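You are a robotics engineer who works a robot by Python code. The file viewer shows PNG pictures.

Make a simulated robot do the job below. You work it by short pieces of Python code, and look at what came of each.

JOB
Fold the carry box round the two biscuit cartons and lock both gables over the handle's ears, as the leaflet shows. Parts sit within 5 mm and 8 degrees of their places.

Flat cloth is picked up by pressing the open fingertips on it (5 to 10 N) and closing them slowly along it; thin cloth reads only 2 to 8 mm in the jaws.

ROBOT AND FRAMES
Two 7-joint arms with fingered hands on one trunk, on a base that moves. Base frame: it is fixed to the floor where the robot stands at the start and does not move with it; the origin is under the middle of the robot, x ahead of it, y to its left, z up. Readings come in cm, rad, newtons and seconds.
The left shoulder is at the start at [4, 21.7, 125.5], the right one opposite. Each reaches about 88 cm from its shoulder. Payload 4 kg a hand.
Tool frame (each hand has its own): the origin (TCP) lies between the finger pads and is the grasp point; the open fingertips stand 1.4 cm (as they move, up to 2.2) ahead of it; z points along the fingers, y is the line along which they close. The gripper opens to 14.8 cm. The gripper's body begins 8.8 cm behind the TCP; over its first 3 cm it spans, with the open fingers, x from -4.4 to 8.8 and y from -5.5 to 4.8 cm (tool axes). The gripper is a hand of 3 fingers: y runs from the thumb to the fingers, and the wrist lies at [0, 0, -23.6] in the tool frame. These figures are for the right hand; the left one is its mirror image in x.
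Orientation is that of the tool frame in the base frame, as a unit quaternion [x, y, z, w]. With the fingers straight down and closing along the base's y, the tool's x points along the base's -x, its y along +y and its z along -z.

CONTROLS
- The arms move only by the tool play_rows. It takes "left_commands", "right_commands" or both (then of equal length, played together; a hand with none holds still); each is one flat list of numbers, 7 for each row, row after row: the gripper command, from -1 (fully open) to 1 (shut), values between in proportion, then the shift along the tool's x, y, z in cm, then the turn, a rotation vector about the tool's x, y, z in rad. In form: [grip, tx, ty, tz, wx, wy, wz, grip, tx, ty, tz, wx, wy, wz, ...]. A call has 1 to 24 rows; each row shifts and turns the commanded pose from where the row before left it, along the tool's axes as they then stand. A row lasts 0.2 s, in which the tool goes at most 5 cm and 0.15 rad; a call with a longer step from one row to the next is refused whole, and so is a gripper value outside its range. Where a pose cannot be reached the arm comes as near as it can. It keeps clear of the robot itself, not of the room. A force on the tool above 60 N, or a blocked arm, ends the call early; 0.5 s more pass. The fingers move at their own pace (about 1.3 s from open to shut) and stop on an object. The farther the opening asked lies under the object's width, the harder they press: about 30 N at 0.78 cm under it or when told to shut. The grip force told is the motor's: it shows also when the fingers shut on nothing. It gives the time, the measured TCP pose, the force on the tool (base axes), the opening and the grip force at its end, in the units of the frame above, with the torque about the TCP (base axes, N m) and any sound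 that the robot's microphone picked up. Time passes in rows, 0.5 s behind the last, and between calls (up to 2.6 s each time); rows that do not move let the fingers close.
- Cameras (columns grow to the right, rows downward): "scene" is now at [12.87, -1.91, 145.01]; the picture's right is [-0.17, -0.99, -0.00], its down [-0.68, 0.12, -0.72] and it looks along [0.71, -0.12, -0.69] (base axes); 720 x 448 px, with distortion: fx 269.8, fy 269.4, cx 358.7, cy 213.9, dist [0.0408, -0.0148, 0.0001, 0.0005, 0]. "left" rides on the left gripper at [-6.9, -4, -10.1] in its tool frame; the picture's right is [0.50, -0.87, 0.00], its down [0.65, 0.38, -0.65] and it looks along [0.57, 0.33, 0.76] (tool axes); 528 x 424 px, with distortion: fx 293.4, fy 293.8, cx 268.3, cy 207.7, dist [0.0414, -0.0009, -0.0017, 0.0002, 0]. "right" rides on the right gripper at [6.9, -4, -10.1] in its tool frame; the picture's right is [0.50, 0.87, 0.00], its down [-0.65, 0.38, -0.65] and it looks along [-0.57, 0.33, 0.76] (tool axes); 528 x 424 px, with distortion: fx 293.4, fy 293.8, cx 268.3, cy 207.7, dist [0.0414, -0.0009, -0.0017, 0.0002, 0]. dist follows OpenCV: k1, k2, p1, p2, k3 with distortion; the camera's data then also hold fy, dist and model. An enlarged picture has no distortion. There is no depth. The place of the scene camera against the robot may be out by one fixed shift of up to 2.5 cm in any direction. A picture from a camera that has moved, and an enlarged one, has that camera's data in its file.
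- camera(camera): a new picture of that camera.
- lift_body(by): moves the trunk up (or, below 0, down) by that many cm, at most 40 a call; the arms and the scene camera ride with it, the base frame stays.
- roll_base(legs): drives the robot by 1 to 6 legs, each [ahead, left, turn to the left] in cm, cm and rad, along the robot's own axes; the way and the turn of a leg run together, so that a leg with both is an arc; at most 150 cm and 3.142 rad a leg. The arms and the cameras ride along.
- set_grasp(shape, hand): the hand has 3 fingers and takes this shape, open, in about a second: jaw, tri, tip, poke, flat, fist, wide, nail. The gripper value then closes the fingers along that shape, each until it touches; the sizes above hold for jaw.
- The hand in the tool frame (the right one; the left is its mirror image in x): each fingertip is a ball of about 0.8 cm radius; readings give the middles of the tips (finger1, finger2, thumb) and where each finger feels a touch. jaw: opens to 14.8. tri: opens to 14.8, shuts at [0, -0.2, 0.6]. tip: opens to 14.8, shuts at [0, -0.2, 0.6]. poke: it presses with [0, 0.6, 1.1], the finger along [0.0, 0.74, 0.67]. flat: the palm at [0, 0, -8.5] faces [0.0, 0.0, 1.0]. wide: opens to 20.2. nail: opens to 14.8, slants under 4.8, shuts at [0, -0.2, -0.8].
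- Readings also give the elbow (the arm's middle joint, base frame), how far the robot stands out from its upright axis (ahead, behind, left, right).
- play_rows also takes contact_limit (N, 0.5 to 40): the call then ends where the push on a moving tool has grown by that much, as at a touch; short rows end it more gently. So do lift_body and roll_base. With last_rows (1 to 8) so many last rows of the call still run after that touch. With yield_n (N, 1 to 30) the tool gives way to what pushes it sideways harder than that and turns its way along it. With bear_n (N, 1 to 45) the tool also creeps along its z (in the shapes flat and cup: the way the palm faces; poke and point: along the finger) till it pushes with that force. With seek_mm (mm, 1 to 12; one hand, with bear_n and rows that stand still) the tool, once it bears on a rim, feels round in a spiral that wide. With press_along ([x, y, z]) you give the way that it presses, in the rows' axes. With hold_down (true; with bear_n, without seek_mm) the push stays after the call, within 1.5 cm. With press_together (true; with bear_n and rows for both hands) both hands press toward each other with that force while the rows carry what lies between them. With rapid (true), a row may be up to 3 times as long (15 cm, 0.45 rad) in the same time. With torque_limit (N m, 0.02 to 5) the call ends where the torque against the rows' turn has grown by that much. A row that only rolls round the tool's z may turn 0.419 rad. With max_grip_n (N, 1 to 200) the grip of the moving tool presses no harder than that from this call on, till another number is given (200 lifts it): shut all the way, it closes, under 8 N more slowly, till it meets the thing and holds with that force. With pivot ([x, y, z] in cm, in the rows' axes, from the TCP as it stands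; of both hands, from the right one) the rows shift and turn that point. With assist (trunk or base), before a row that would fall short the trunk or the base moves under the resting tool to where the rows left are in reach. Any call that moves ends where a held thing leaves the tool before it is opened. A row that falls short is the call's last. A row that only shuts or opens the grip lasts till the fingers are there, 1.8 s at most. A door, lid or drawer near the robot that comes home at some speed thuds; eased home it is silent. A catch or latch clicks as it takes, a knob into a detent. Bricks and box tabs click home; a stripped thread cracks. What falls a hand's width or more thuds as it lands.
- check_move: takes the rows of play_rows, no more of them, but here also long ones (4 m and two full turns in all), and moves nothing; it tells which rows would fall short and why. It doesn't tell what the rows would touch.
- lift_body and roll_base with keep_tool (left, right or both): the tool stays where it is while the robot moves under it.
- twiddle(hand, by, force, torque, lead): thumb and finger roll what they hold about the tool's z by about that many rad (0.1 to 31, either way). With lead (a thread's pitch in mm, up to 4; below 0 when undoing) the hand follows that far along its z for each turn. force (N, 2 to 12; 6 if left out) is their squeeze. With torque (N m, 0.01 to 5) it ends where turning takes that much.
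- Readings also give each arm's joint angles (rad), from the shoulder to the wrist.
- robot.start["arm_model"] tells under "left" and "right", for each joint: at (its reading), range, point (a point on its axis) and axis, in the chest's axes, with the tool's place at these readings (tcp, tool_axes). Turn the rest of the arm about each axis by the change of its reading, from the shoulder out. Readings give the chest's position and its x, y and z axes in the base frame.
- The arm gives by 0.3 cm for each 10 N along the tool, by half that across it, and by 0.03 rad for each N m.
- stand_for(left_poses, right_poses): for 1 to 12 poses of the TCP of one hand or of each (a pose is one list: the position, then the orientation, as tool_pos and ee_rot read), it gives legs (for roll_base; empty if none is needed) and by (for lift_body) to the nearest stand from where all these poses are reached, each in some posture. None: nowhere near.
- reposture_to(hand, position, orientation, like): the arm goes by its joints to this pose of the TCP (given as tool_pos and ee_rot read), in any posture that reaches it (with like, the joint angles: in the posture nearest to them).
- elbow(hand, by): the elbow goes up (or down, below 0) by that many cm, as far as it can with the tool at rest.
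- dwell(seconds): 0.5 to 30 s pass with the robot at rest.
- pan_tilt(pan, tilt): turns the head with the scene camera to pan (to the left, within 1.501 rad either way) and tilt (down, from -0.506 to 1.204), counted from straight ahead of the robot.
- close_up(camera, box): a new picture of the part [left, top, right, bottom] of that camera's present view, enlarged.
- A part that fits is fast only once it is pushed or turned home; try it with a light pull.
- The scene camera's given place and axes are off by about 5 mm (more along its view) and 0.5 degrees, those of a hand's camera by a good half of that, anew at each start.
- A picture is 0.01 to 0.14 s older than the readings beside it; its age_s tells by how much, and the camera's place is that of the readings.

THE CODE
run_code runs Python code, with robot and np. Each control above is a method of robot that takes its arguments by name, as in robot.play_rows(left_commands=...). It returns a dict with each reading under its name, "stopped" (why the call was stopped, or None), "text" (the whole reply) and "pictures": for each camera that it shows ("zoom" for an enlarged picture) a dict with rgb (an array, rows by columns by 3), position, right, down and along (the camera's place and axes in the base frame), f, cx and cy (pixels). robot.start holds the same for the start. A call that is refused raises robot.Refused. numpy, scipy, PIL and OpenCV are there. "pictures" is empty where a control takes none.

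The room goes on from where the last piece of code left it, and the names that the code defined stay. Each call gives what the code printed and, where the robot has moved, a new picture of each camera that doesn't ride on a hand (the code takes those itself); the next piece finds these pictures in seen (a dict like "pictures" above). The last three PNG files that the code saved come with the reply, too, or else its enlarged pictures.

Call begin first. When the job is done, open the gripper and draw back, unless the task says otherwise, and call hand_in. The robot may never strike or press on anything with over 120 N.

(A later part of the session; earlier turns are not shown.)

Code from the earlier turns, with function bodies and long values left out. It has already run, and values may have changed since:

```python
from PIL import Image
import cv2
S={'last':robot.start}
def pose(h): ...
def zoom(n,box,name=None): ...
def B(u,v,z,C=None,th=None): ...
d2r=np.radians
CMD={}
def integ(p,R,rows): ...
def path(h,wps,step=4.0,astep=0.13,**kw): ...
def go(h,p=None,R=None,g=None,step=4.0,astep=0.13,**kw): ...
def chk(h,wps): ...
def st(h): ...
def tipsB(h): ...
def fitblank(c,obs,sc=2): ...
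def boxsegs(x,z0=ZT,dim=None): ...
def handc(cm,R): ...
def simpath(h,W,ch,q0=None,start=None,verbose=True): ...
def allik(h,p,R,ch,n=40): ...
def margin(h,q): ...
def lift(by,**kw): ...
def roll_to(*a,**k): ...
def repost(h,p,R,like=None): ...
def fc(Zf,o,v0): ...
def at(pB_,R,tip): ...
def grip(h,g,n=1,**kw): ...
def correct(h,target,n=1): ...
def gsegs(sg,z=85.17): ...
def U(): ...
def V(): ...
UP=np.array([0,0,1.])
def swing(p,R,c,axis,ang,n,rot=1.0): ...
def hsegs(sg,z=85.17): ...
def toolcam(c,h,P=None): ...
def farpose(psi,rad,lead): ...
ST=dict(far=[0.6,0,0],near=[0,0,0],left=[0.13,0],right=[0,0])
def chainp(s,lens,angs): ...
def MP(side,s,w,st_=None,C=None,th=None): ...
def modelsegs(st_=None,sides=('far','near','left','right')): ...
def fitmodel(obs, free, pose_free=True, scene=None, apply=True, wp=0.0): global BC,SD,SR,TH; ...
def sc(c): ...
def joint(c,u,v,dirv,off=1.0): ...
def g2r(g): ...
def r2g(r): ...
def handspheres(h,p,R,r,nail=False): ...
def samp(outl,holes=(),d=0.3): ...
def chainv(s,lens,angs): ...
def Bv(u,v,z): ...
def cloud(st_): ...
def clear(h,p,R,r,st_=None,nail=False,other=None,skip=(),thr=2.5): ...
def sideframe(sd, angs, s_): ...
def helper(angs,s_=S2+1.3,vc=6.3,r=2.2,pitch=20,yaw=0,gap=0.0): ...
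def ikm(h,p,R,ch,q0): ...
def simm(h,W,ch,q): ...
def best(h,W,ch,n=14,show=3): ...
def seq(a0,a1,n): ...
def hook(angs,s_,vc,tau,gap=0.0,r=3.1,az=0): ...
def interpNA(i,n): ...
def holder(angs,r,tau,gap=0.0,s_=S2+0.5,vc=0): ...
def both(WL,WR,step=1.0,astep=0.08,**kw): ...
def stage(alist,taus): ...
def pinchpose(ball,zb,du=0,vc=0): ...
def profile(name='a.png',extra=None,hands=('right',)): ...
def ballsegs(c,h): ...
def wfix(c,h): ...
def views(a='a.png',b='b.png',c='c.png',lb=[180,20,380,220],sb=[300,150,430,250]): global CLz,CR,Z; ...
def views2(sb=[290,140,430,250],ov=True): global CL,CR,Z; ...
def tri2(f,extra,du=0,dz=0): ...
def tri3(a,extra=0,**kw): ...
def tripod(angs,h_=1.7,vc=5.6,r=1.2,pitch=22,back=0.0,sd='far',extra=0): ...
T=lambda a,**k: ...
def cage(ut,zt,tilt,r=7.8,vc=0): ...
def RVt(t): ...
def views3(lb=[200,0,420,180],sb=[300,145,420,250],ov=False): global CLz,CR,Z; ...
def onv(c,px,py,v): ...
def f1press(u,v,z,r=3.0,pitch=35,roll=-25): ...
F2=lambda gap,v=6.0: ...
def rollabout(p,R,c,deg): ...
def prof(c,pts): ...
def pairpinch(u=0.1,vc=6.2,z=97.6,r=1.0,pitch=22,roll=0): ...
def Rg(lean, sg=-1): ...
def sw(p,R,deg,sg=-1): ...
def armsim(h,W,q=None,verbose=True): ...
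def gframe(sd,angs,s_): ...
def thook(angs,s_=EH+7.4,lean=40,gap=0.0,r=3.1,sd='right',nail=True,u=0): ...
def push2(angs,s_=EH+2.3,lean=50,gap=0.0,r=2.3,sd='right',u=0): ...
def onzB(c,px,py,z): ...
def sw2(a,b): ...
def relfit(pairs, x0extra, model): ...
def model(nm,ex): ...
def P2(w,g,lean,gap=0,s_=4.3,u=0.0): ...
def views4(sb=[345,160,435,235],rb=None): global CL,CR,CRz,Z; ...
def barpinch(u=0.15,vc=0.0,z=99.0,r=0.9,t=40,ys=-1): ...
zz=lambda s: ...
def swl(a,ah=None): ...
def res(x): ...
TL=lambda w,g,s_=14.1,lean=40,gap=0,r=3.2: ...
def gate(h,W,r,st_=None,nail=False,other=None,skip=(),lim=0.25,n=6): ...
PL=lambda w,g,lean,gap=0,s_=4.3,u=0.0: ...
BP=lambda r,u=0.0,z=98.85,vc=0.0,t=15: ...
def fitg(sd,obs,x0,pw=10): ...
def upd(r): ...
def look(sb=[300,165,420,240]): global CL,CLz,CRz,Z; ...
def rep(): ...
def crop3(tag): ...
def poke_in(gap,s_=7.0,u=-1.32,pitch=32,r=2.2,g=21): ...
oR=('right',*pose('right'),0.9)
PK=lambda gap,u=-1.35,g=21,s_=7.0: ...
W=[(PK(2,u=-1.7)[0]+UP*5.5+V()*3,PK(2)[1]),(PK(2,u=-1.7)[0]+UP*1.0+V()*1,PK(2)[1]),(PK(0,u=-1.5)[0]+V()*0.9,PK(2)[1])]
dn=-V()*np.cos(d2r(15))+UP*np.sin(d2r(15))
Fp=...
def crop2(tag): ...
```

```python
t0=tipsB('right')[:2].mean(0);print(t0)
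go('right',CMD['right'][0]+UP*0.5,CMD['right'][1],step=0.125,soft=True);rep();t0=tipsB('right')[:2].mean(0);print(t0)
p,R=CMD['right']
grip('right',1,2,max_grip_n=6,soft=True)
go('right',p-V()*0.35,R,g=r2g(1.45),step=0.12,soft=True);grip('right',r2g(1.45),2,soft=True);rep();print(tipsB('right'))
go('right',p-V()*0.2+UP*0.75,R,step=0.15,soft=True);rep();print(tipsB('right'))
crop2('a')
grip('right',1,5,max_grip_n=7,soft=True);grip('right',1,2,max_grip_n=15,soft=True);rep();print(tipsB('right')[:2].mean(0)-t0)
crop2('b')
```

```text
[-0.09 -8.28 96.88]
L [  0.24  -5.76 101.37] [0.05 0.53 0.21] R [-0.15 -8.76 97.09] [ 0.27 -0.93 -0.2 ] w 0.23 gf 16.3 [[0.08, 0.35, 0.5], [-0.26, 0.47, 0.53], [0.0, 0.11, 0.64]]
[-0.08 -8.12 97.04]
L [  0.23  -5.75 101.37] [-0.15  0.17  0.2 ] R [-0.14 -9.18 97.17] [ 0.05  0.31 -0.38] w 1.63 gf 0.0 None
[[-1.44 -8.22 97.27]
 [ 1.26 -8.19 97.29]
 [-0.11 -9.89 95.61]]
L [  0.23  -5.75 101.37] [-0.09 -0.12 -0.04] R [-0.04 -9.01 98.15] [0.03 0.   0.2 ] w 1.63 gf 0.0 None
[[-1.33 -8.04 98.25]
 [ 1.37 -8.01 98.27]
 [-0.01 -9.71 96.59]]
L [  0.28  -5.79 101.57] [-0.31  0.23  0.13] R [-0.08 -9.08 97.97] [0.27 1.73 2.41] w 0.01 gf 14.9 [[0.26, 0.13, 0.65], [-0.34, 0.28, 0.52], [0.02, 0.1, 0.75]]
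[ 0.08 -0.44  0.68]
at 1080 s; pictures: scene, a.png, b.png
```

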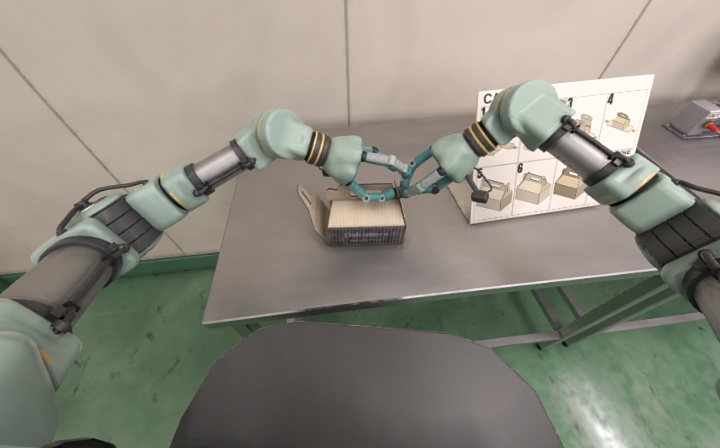

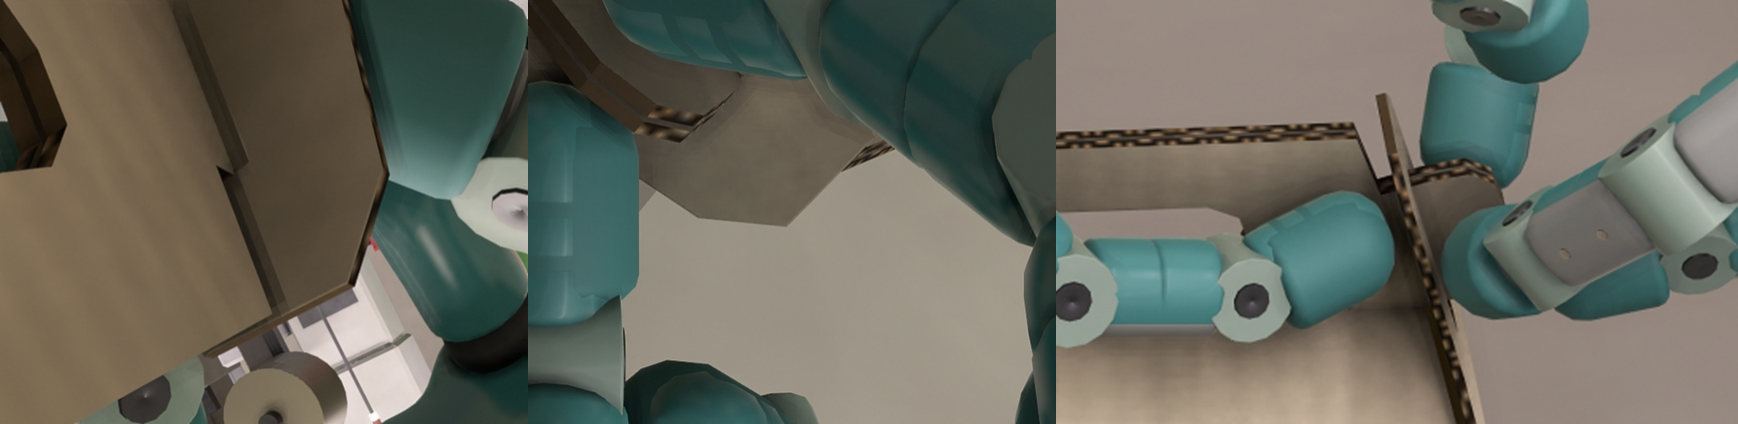

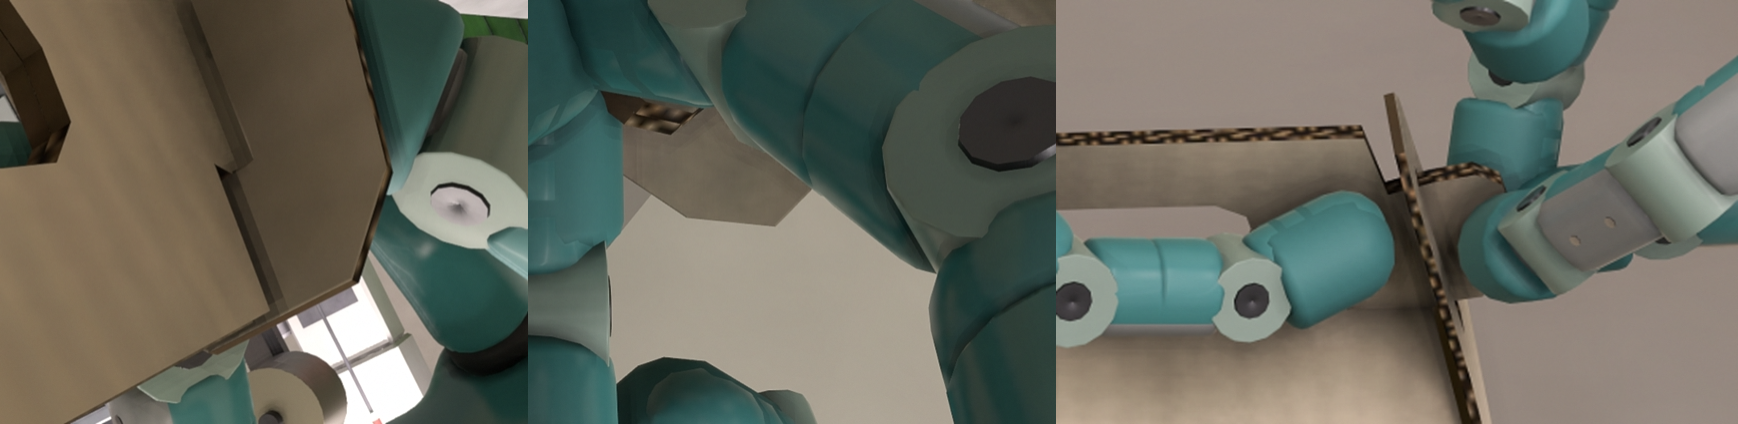

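```python
r=go('left',CMD['left'][0]-V()*0.6+U()*0.1,CMD['left'][1],step=0.15,contact_limit=2,soft=True);rep();print(tipsB('left')[0])
Fp=0
for i in range(8):
    r=go('left',CMD['left'][0]+dn*0.12,CMD['left'][1],step=0.12,soft=True);rep()
    F=np.linalg.norm(S['last']['left_mean force']);tp=tipsB('left')[0];print('   ',tp)
    if r['stopped'] or F>7 or F<Fp-1.2 or tp[1]<-6.25: break
    Fp=F
crop2('a')
Z=zoom('scene',[330,160,430,222],'c.png')
```

```text
L [  0.21  -6.25 101.39] [-0.15  0.55 -0.06] R [-0.14 -9.03 97.94] [ 0.19 -0.13  1.55] w 0.02 gf 15.0 [[0.24, 0.29, 0.51], [-0.35, 0.3, 0.53], [0.01, 0.15, 0.77]]
[-1.43 -5.49 98.53]
L [  0.41  -6.26 101.26] [0.05 1.45 0.03] R [-0.14 -9.02 97.95] [-0.15 -0.46  1.59] w 0.02 gf 14.7 [[0.1, 0.27, 0.57], [-0.27, 0.26, 0.59], [-0.06, 0.26, 0.69]]
    [-1.32 -5.52 98.38]
L [  0.3   -6.71 101.37] [0.11 0.06 0.06] R [-0.15 -9.03 97.95] [ 0.42 -0.64  1.76] w 0.02 gf 14.8 [[0.07, 0.38, 0.65], [-0.25, 0.3, 0.58], [-0.06, 0.21, 0.69]]
    [-1.38 -5.92 98.62]
at 1085 s; pictures: scene, a.png, c.png
```

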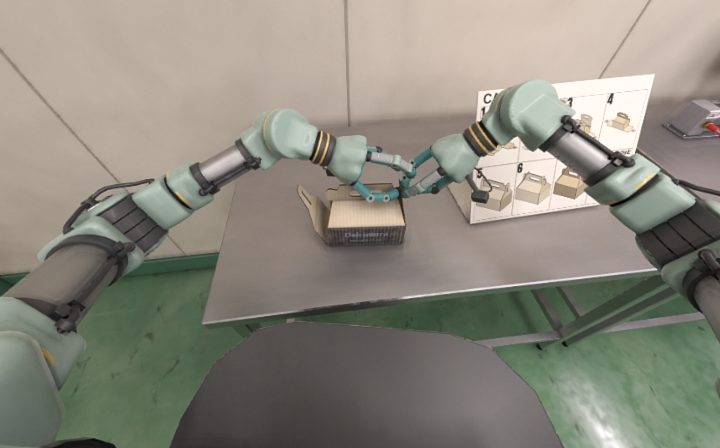

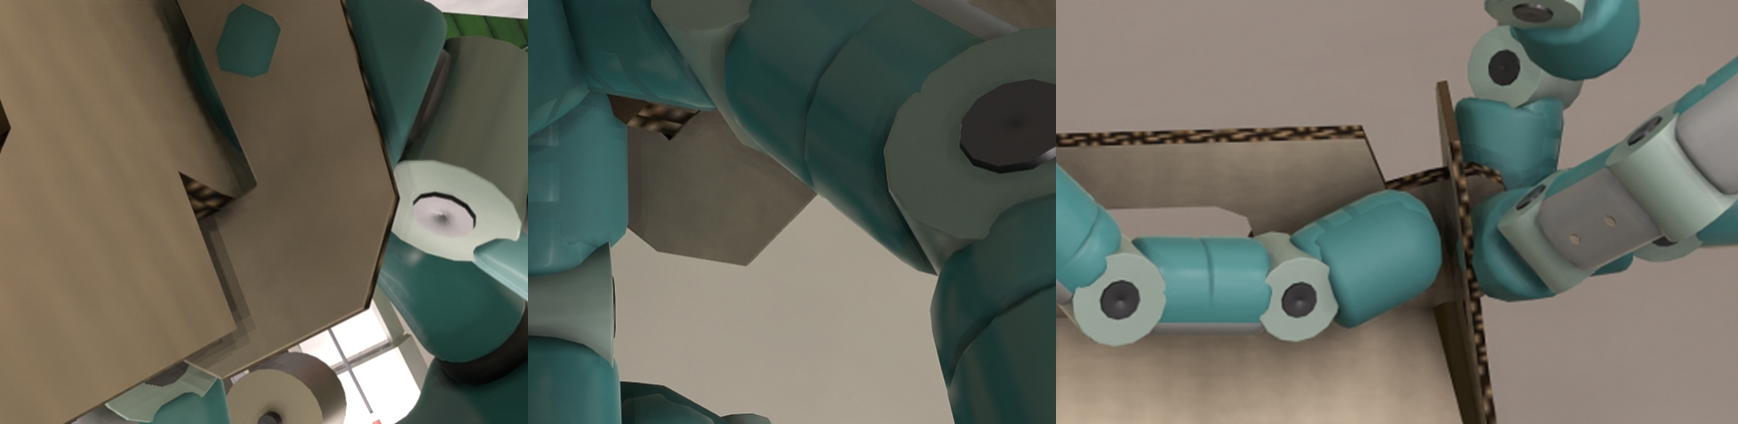

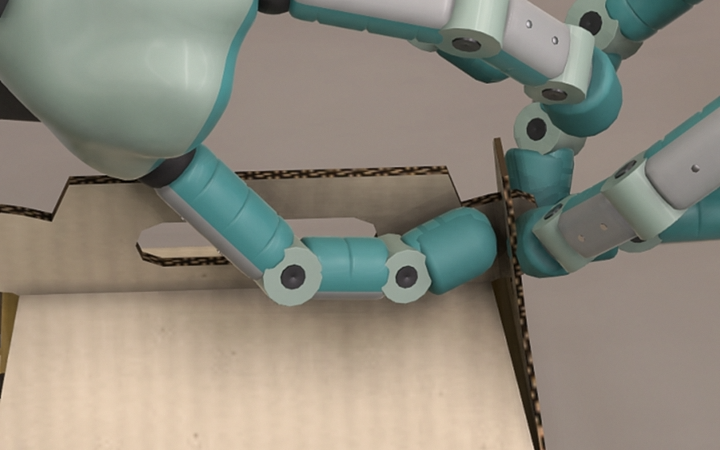

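```python
go('left',CMD['left'][0]+V()*1.0-U()*0.15,CMD['left'][1],step=0.25,soft=True);rep();crop2('a')
for i in range(4):
    r=go('right',CMD['right'][0]-UP*0.1,CMD['right'][1],step=0.1,soft=True);rep()
    if r['stopped'] or S['last']['right_mean force'][2]>4.5: break
crop2('b')
```

```text
L [  0.27  -5.64 101.44] [0.14 0.   0.2 ] R [-0.15 -9.03 97.94] [ 0.19 -0.1   1.24] w 0.02 gf 14.5 [[0.1, 0.29, 0.71], [-0.24, 0.26, 0.59], [-0.02, 0.26, 0.73]]
L [  0.27  -5.62 101.44] [-0.09 -0.33 -0.27] R [-0.12 -9.05 97.92] [-0.1   0.14  2.89] w 0.02 gf 15.1 [[0.24, 0.21, 0.56], [-0.22, 0.32, 0.59], [0.07, 0.18, 0.63]]
L [  0.26  -5.62 101.45] [0.2  0.14 0.21] R [-0.11 -9.04 97.92] [-0.12  0.63  3.19] w 0.03 gf 15.4 [[0.18, 0.27, 0.53], [-0.17, 0.29, 0.59], [-0.02, 0.22, 0.76]]
L [  0.26  -5.63 101.45] [ 0.11  0.14 -0.08] R [-0.13 -9.08 97.93] [0.77 0.   4.78] w 0.02 gf 14.8 [[0.07, 0.28, 0.6], [-0.17, 0.26, 0.63], [0.02, 0.21, 0.75]]
at 1090 s; pictures: scene, a.png, b.png
```

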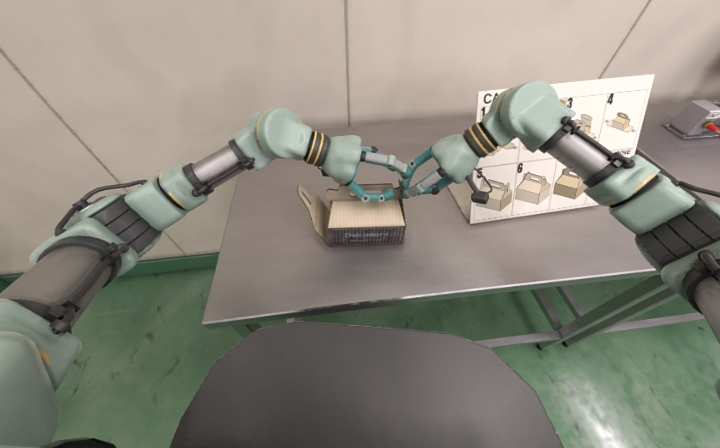

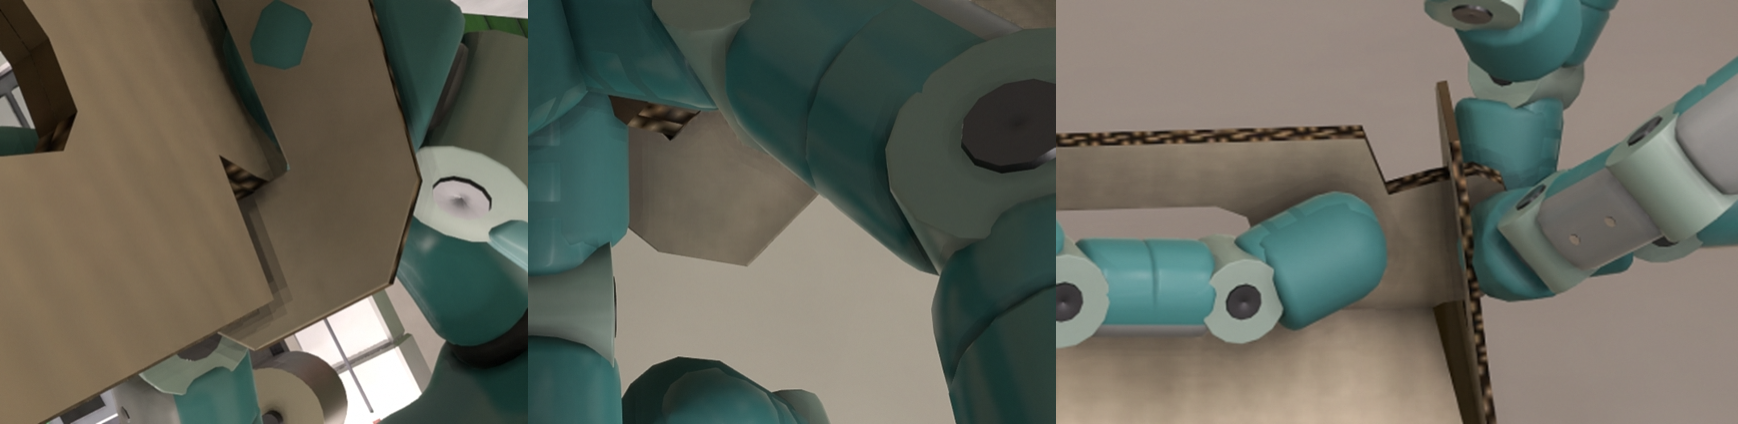

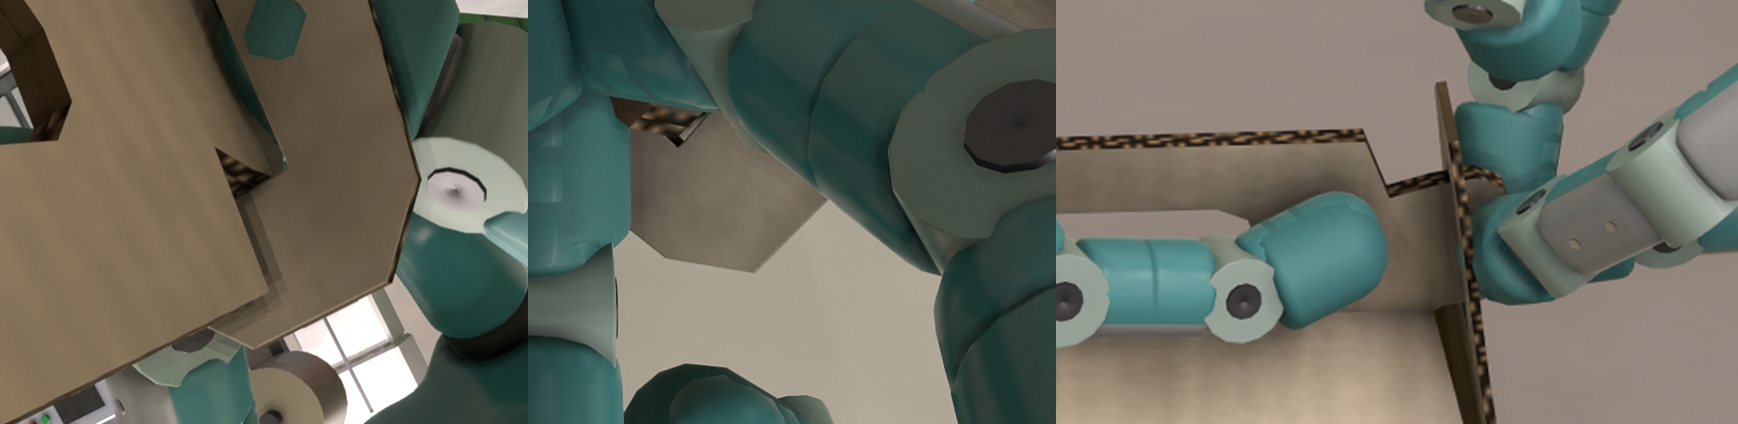

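```python
ST['right']=[d2r(89),d2r(10)]
p,R=CMD['left']
W=[(p+V()*2.5-U()*0.3,R),(p+V()*6+UP*6-U()*0.3,R),(B(0,14,108),R),(B(0,22,104),Rg(55,1),r2g(1.7)),PL(70,0,52,gap=4)]
oR=('right',*pose('right'),0.8)
if gate('left',W[:3],3.2,other=oR,lim=0.1) and chk('left',W):
    path('left',W[:1],step=0.8);path('left',W[1:3],step=2.5)
    if gate('left',W[3:],2.5): path('left',W[3:],step=2.5,astep=0.12)
rep();views2(sb=[280,150,430,250])
```

```text
worst (0.4, 'near', ('f1tip', 0.4))
every row is in reach
worst (99, None)
L [ 0.01 18.13 93.98] [-0.18  0.01 -0.18] R [-0.14 -9.05 97.89] [ 0.26 -0.81  4.21] w 0.02 gf 15.2 [[0.17, 0.32, 0.58], [-0.18, 0.25, 0.64], [0.03, 0.18, 0.8]]
at 1099 s; pictures: scene, a.png, b.png, c.png
```

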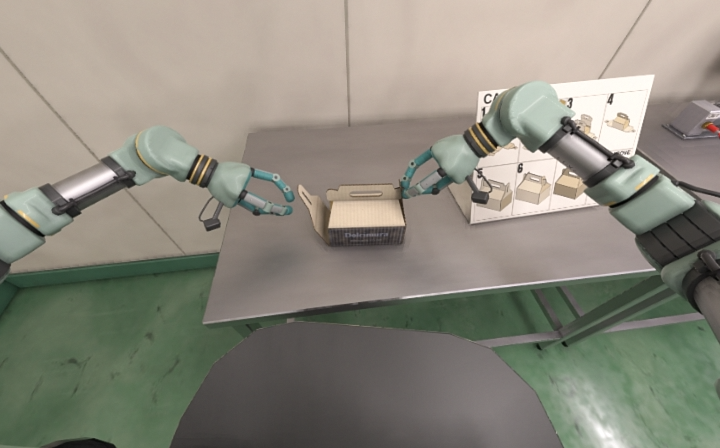

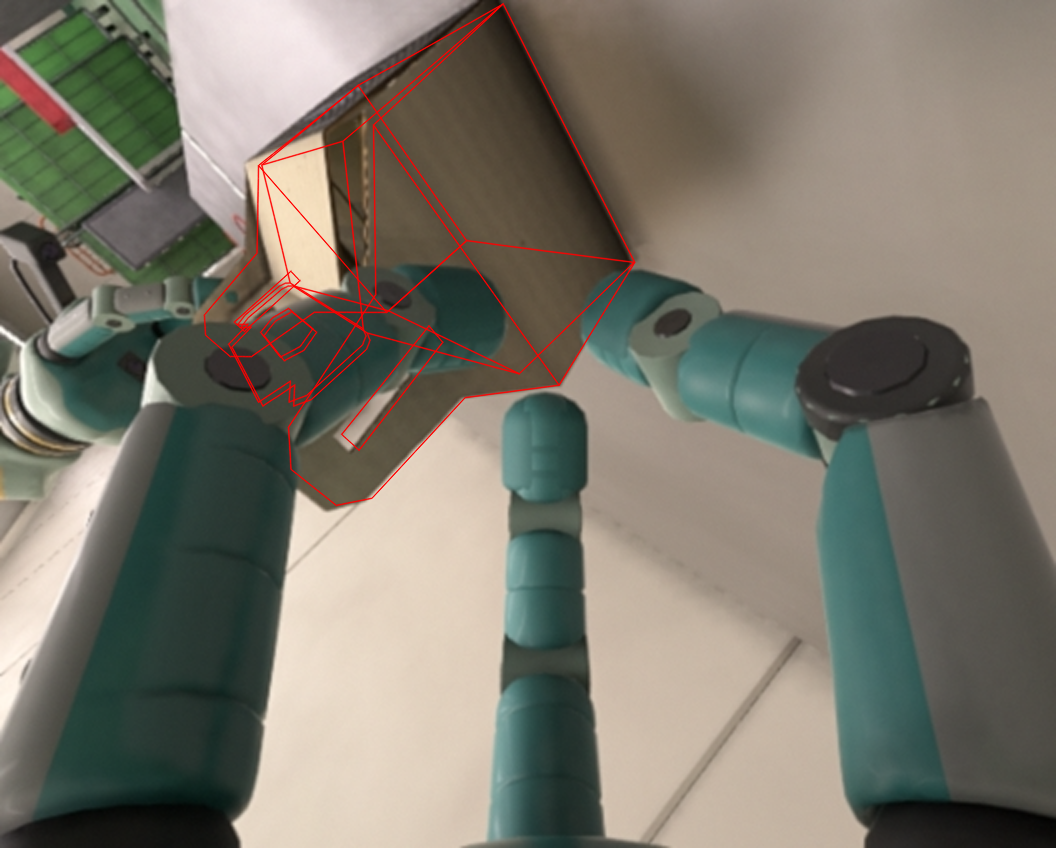

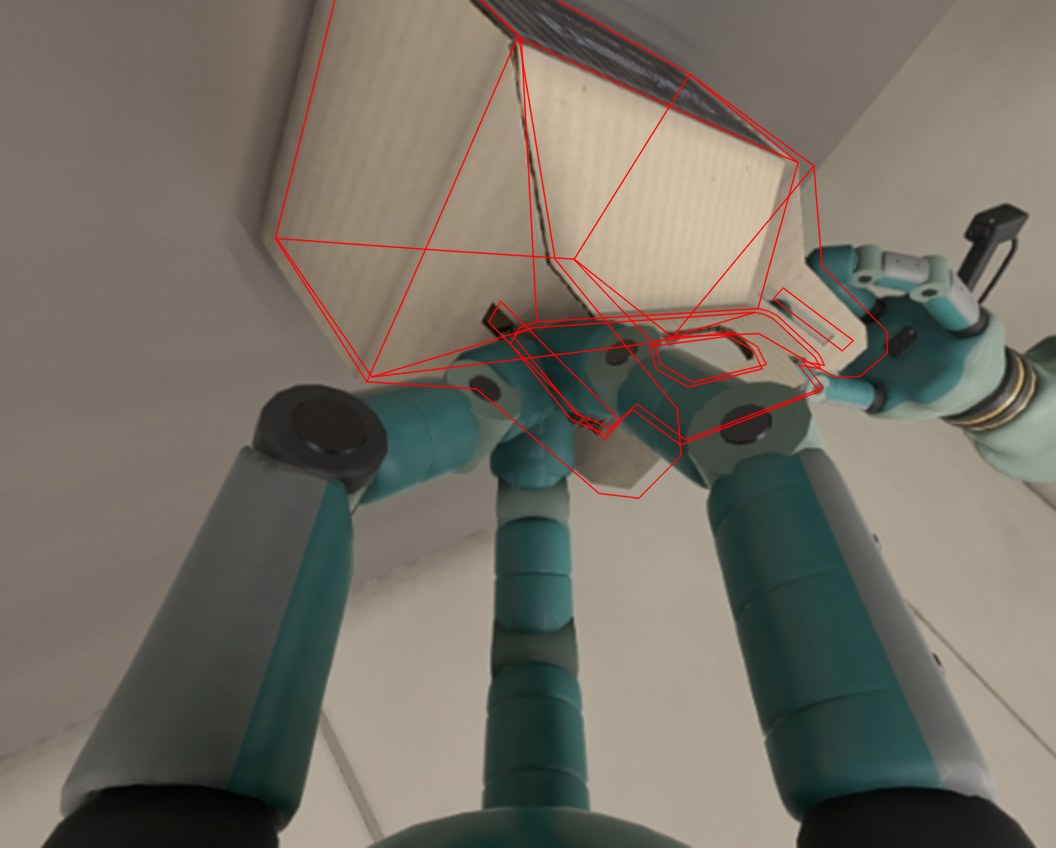

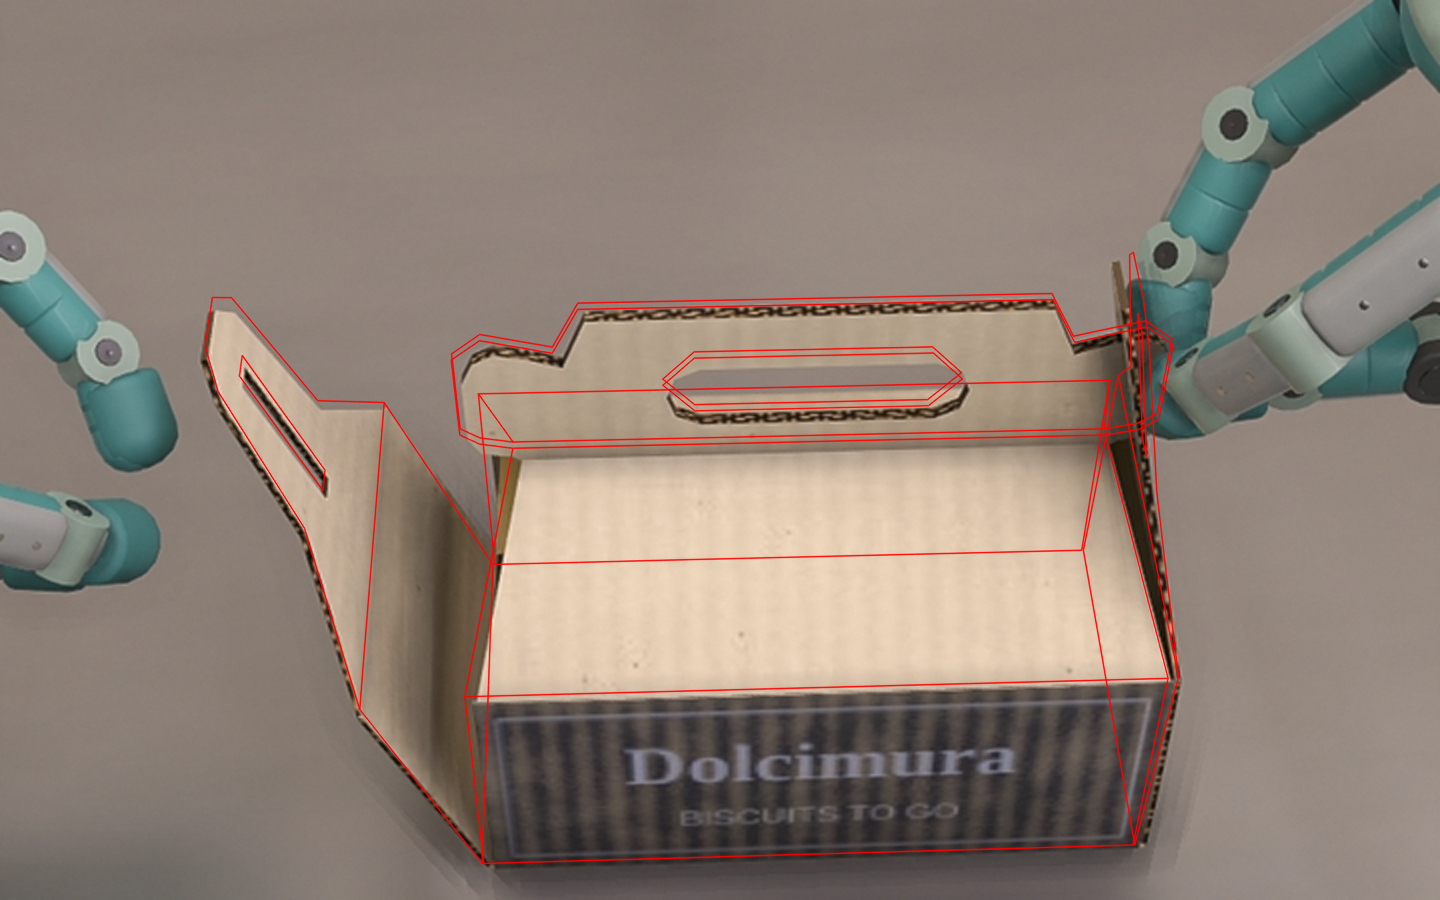

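```python
BC=B(-0.08,-0.2,85.2)
go('right',CMD['right'][0]-UP*0.12+U()*0.08,CMD['right'][1],step=0.15,soft=True)
path('left',[PL(70,0,52,gap=0.8)],step=1.0)
r=path('left',[PL(71,0,52),PL(76,3,50),PL(81,4.5,48)],step=0.5,contact_limit=3,soft=True)
r=path('left',[PL(85,5.5,47)],step=0.2,contact_limit=2,soft=True);rep()
look(sb=[305,165,425,240])
```

```text
L [ 0.01 11.02 96.47] [ 0.01 -0.33 -0.2 ] R [ 0.01 -8.82 97.82] [ 0.34 -0.06  4.52] w 0.02 gf 15.3 [[0.21, 0.27, 0.57], [-0.2, 0.41, 0.62], [0.0, 0.19, 0.84]]
at 1105 s; pictures: scene, a.png, b.png, c.png
```

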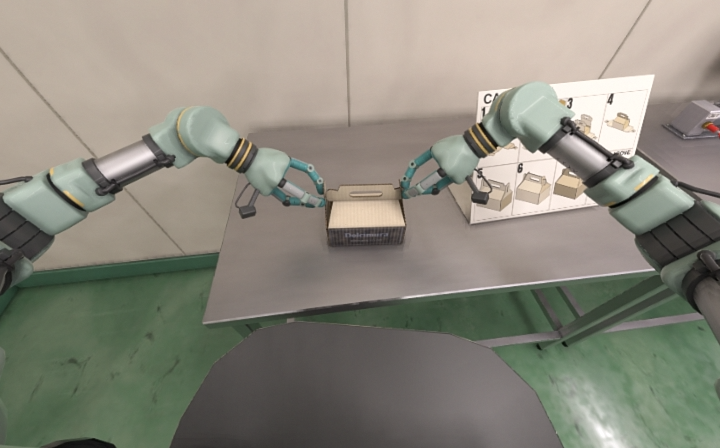

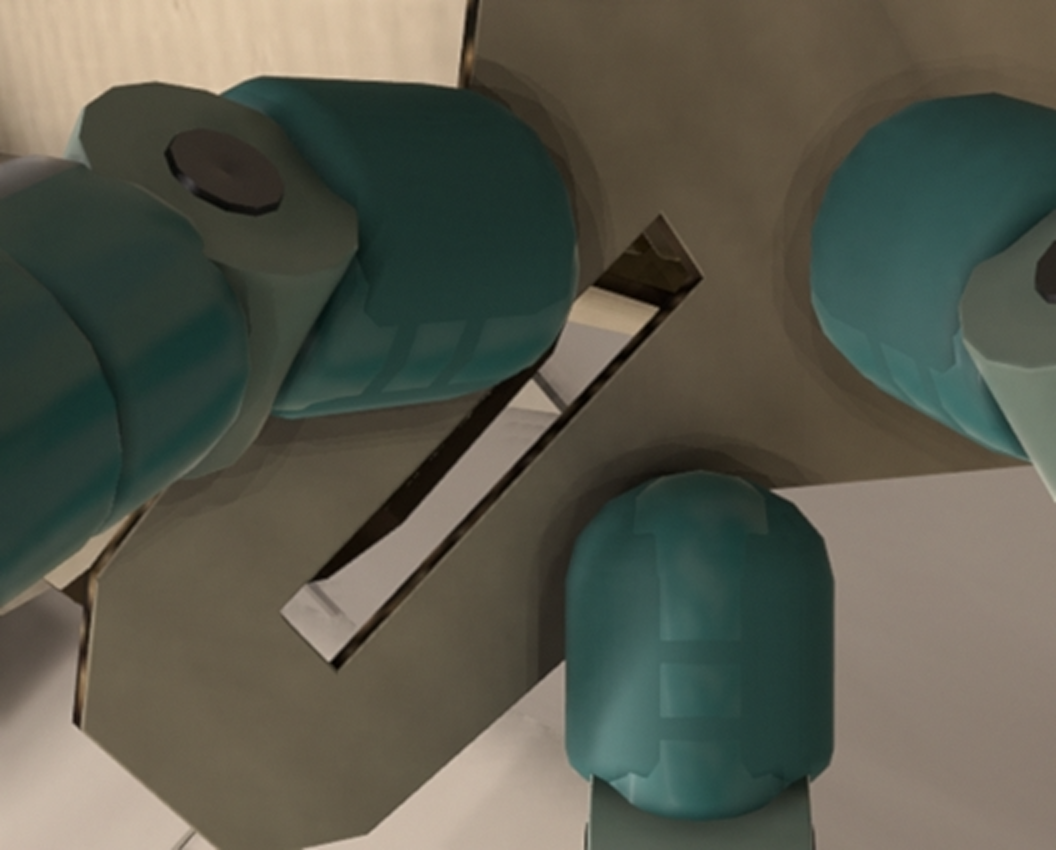

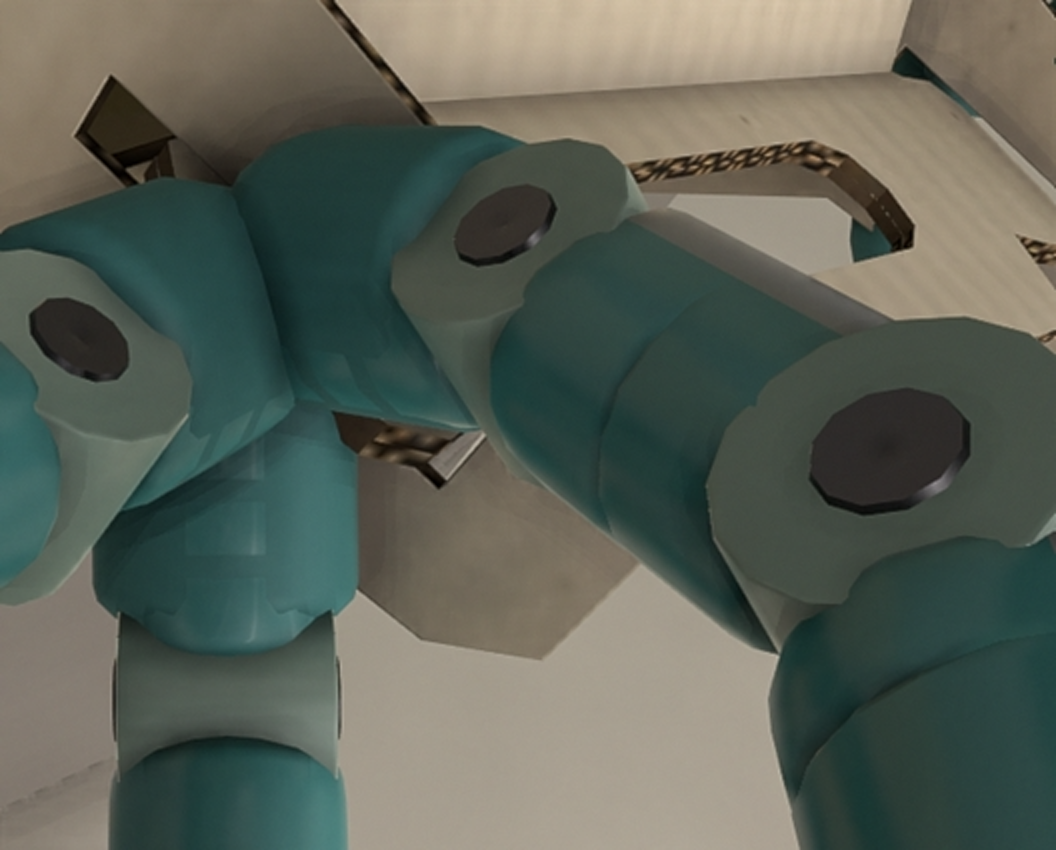

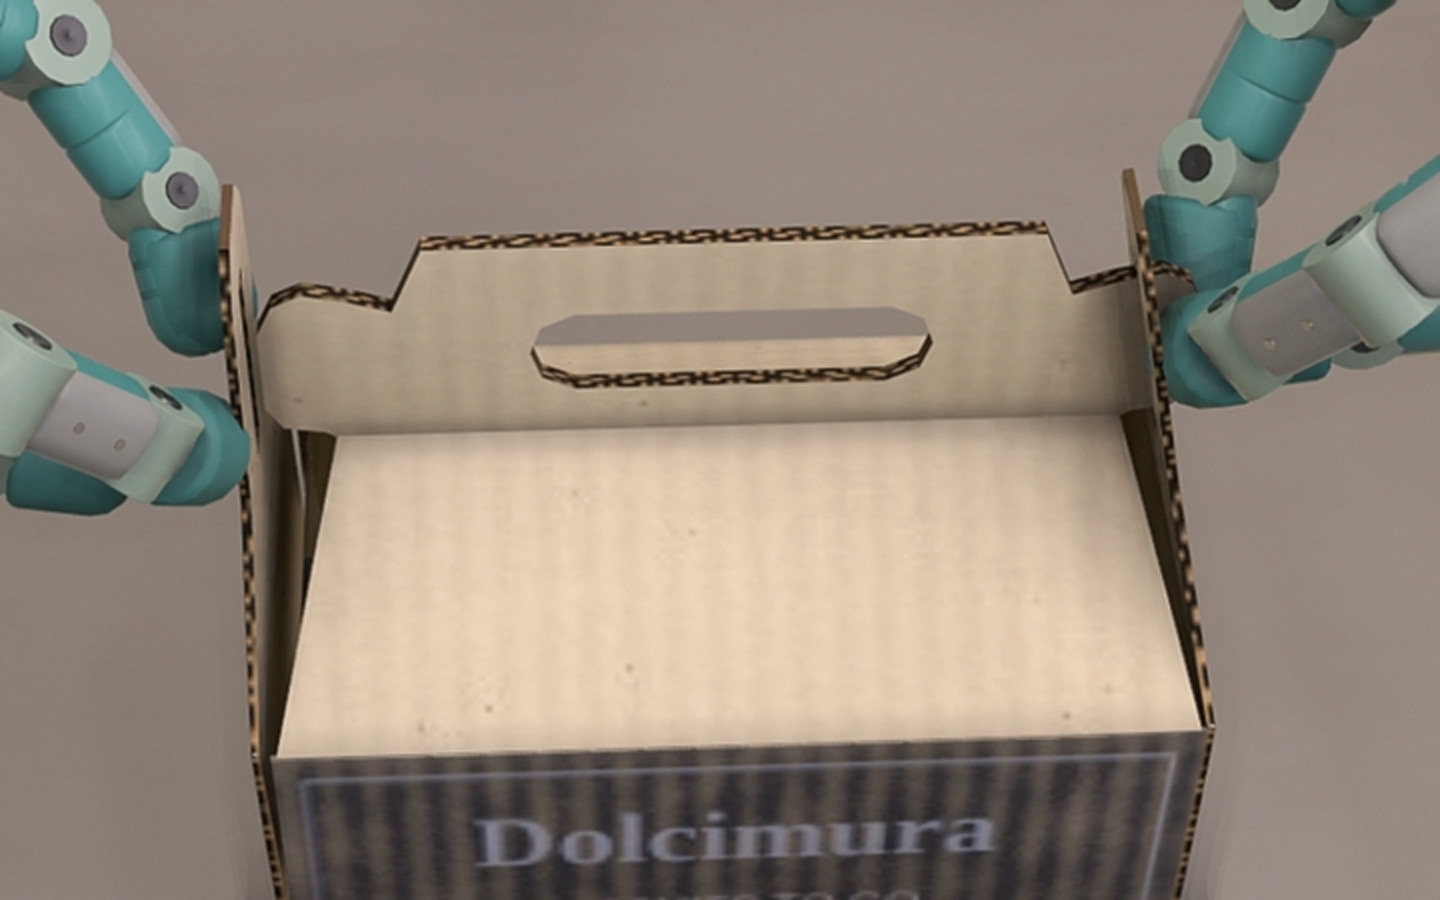

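```python
for a in[(87,6,46.5),(89,6.5,46),(90,8,45.5),(90,11,45),(90,14,44)]:
    r=path('left',[PL(*a)],step=0.12,contact_limit=3,soft=True);print(a,end=' ');rep()
    if r['stopped'] or np.linalg.norm(S['last']['left_mean force'])>3: break
look(sb=[305,165,425,240])
```

```text
(87, 6, 46.5) L [ 0.01 10.63 96.48] [-0.3   0.26  0.36] R [ 0.01 -8.82 97.82] [-0.13  0.37  4.48] w 0.02 gf 15.4 [[0.17, 0.33, 0.57], [-0.22, 0.37, 0.62], [0.03, 0.23, 0.87]]
(89, 6.5, 46) L [-0.05 10.24 96.45] [-0.23  0.53  0.11] R [ 0.01 -8.83 97.82] [-0.41 -0.03  4.65] w 0.02 gf 15.3 [[0.3, 0.3, 0.58], [-0.1, 0.43, 0.62], [0.04, 0.26, 0.75]]
(90, 8, 45.5) L [-0.06  9.97 96.48] [-0.35  0.85  0.23] R [ 0.01 -8.84 97.82] [ 0.19 -0.08  4.52] w 0.02 gf 15.1 [[0.19, 0.25, 0.57], [-0.26, 0.39, 0.59], [0.0, 0.24, 0.8]]
(90, 11, 45) L [-0.03  9.71 96.56] [-0.2   1.12  0.63] R [ 0.08 -8.94 97.82] [-0.22 -0.02  4.65] w 0.02 gf 14.7 [[0.28, 0.28, 0.69], [-0.15, 0.36, 0.56], [-0.03, 0.19, 0.78]]
(90, 14, 44)   >> heard: click
L [ 0.06  9.33 96.65] [ 0.16  0.96 -0.07] R [ 0.08 -8.94 97.82] [ 0.05 -0.52  4.53] w 0.02 gf 15.4 [[0.16, 0.28, 0.58], [-0.22, 0.44, 0.54], [0.0, 0.22, 0.8]]
at 1113 s; pictures: scene, a.png, b.png, c.png
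```

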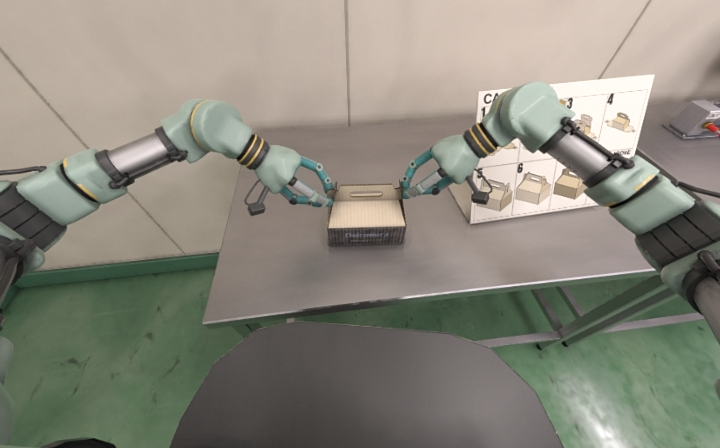

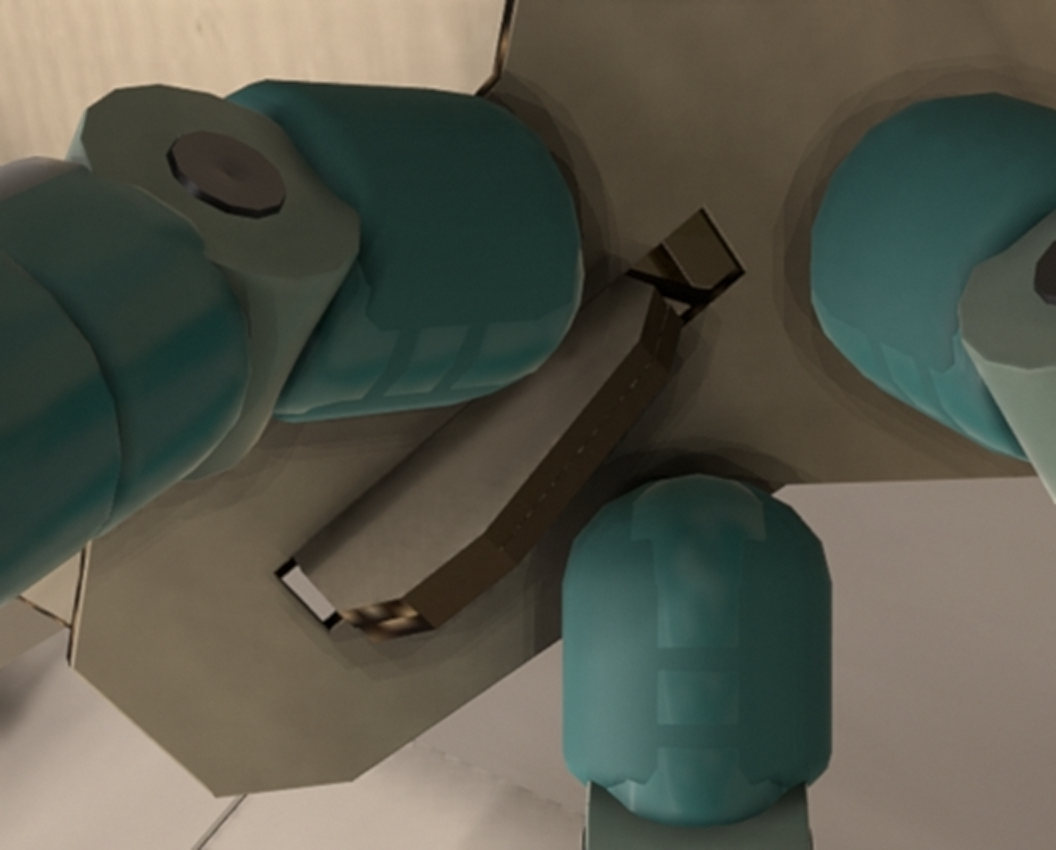

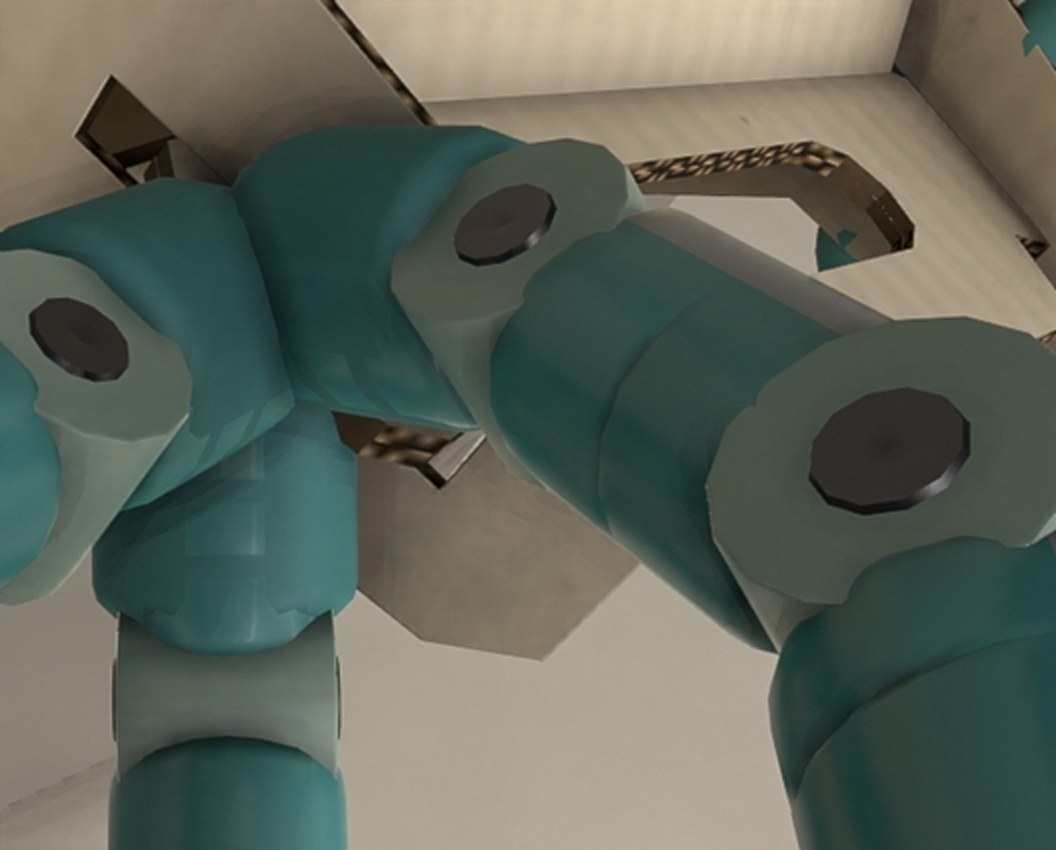

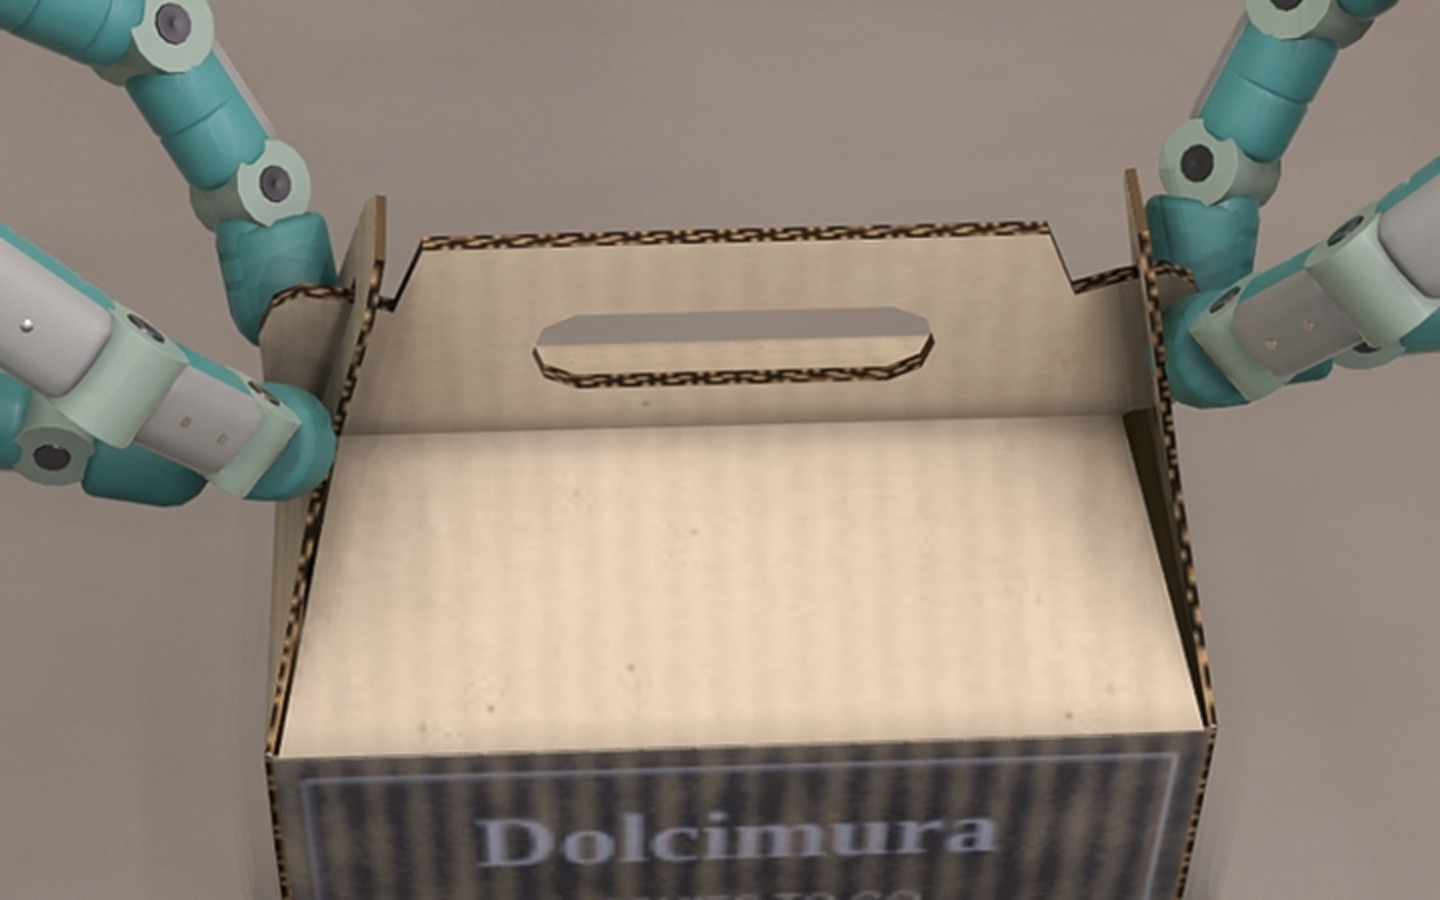

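```python
for a in[(90,16.5,43.5),(90,18.5,43),(90,20.5,42.5),(90,22,42),(90,23.5,42),(90,25,42)]:
    r=path('left',[PL(*a)],step=0.1,soft=True);print(a,end=' ');rep()
    if r['stopped'] or np.linalg.norm(S['last']['left_mean force'])>4: break
look(sb=[305,165,425,240])
```

```text
>> heard: click, click
(90, 16.5, 43.5) L [-0.03  9.44 96.57] [0.41 2.05 0.62] R [ 0.08 -8.95 97.82] [-0.34 -0.86  4.49] w 0.02 gf 15.0 [[0.21, 0.24, 0.6], [-0.14, 0.38, 0.63], [0.0, 0.22, 0.79]]
(90, 18.5, 43) L [ 0.02  9.32 96.62] [0.5  3.97 2.3 ] R [ 0.08 -8.97 97.82] [-0.31 -1.45  4.58] w 0.02 gf 14.8 [[0.21, 0.36, 0.62], [-0.22, 0.46, 0.59], [0.0, 0.19, 0.79]]
at 1116 s; pictures: scene, a.png, b.png, c.png
```

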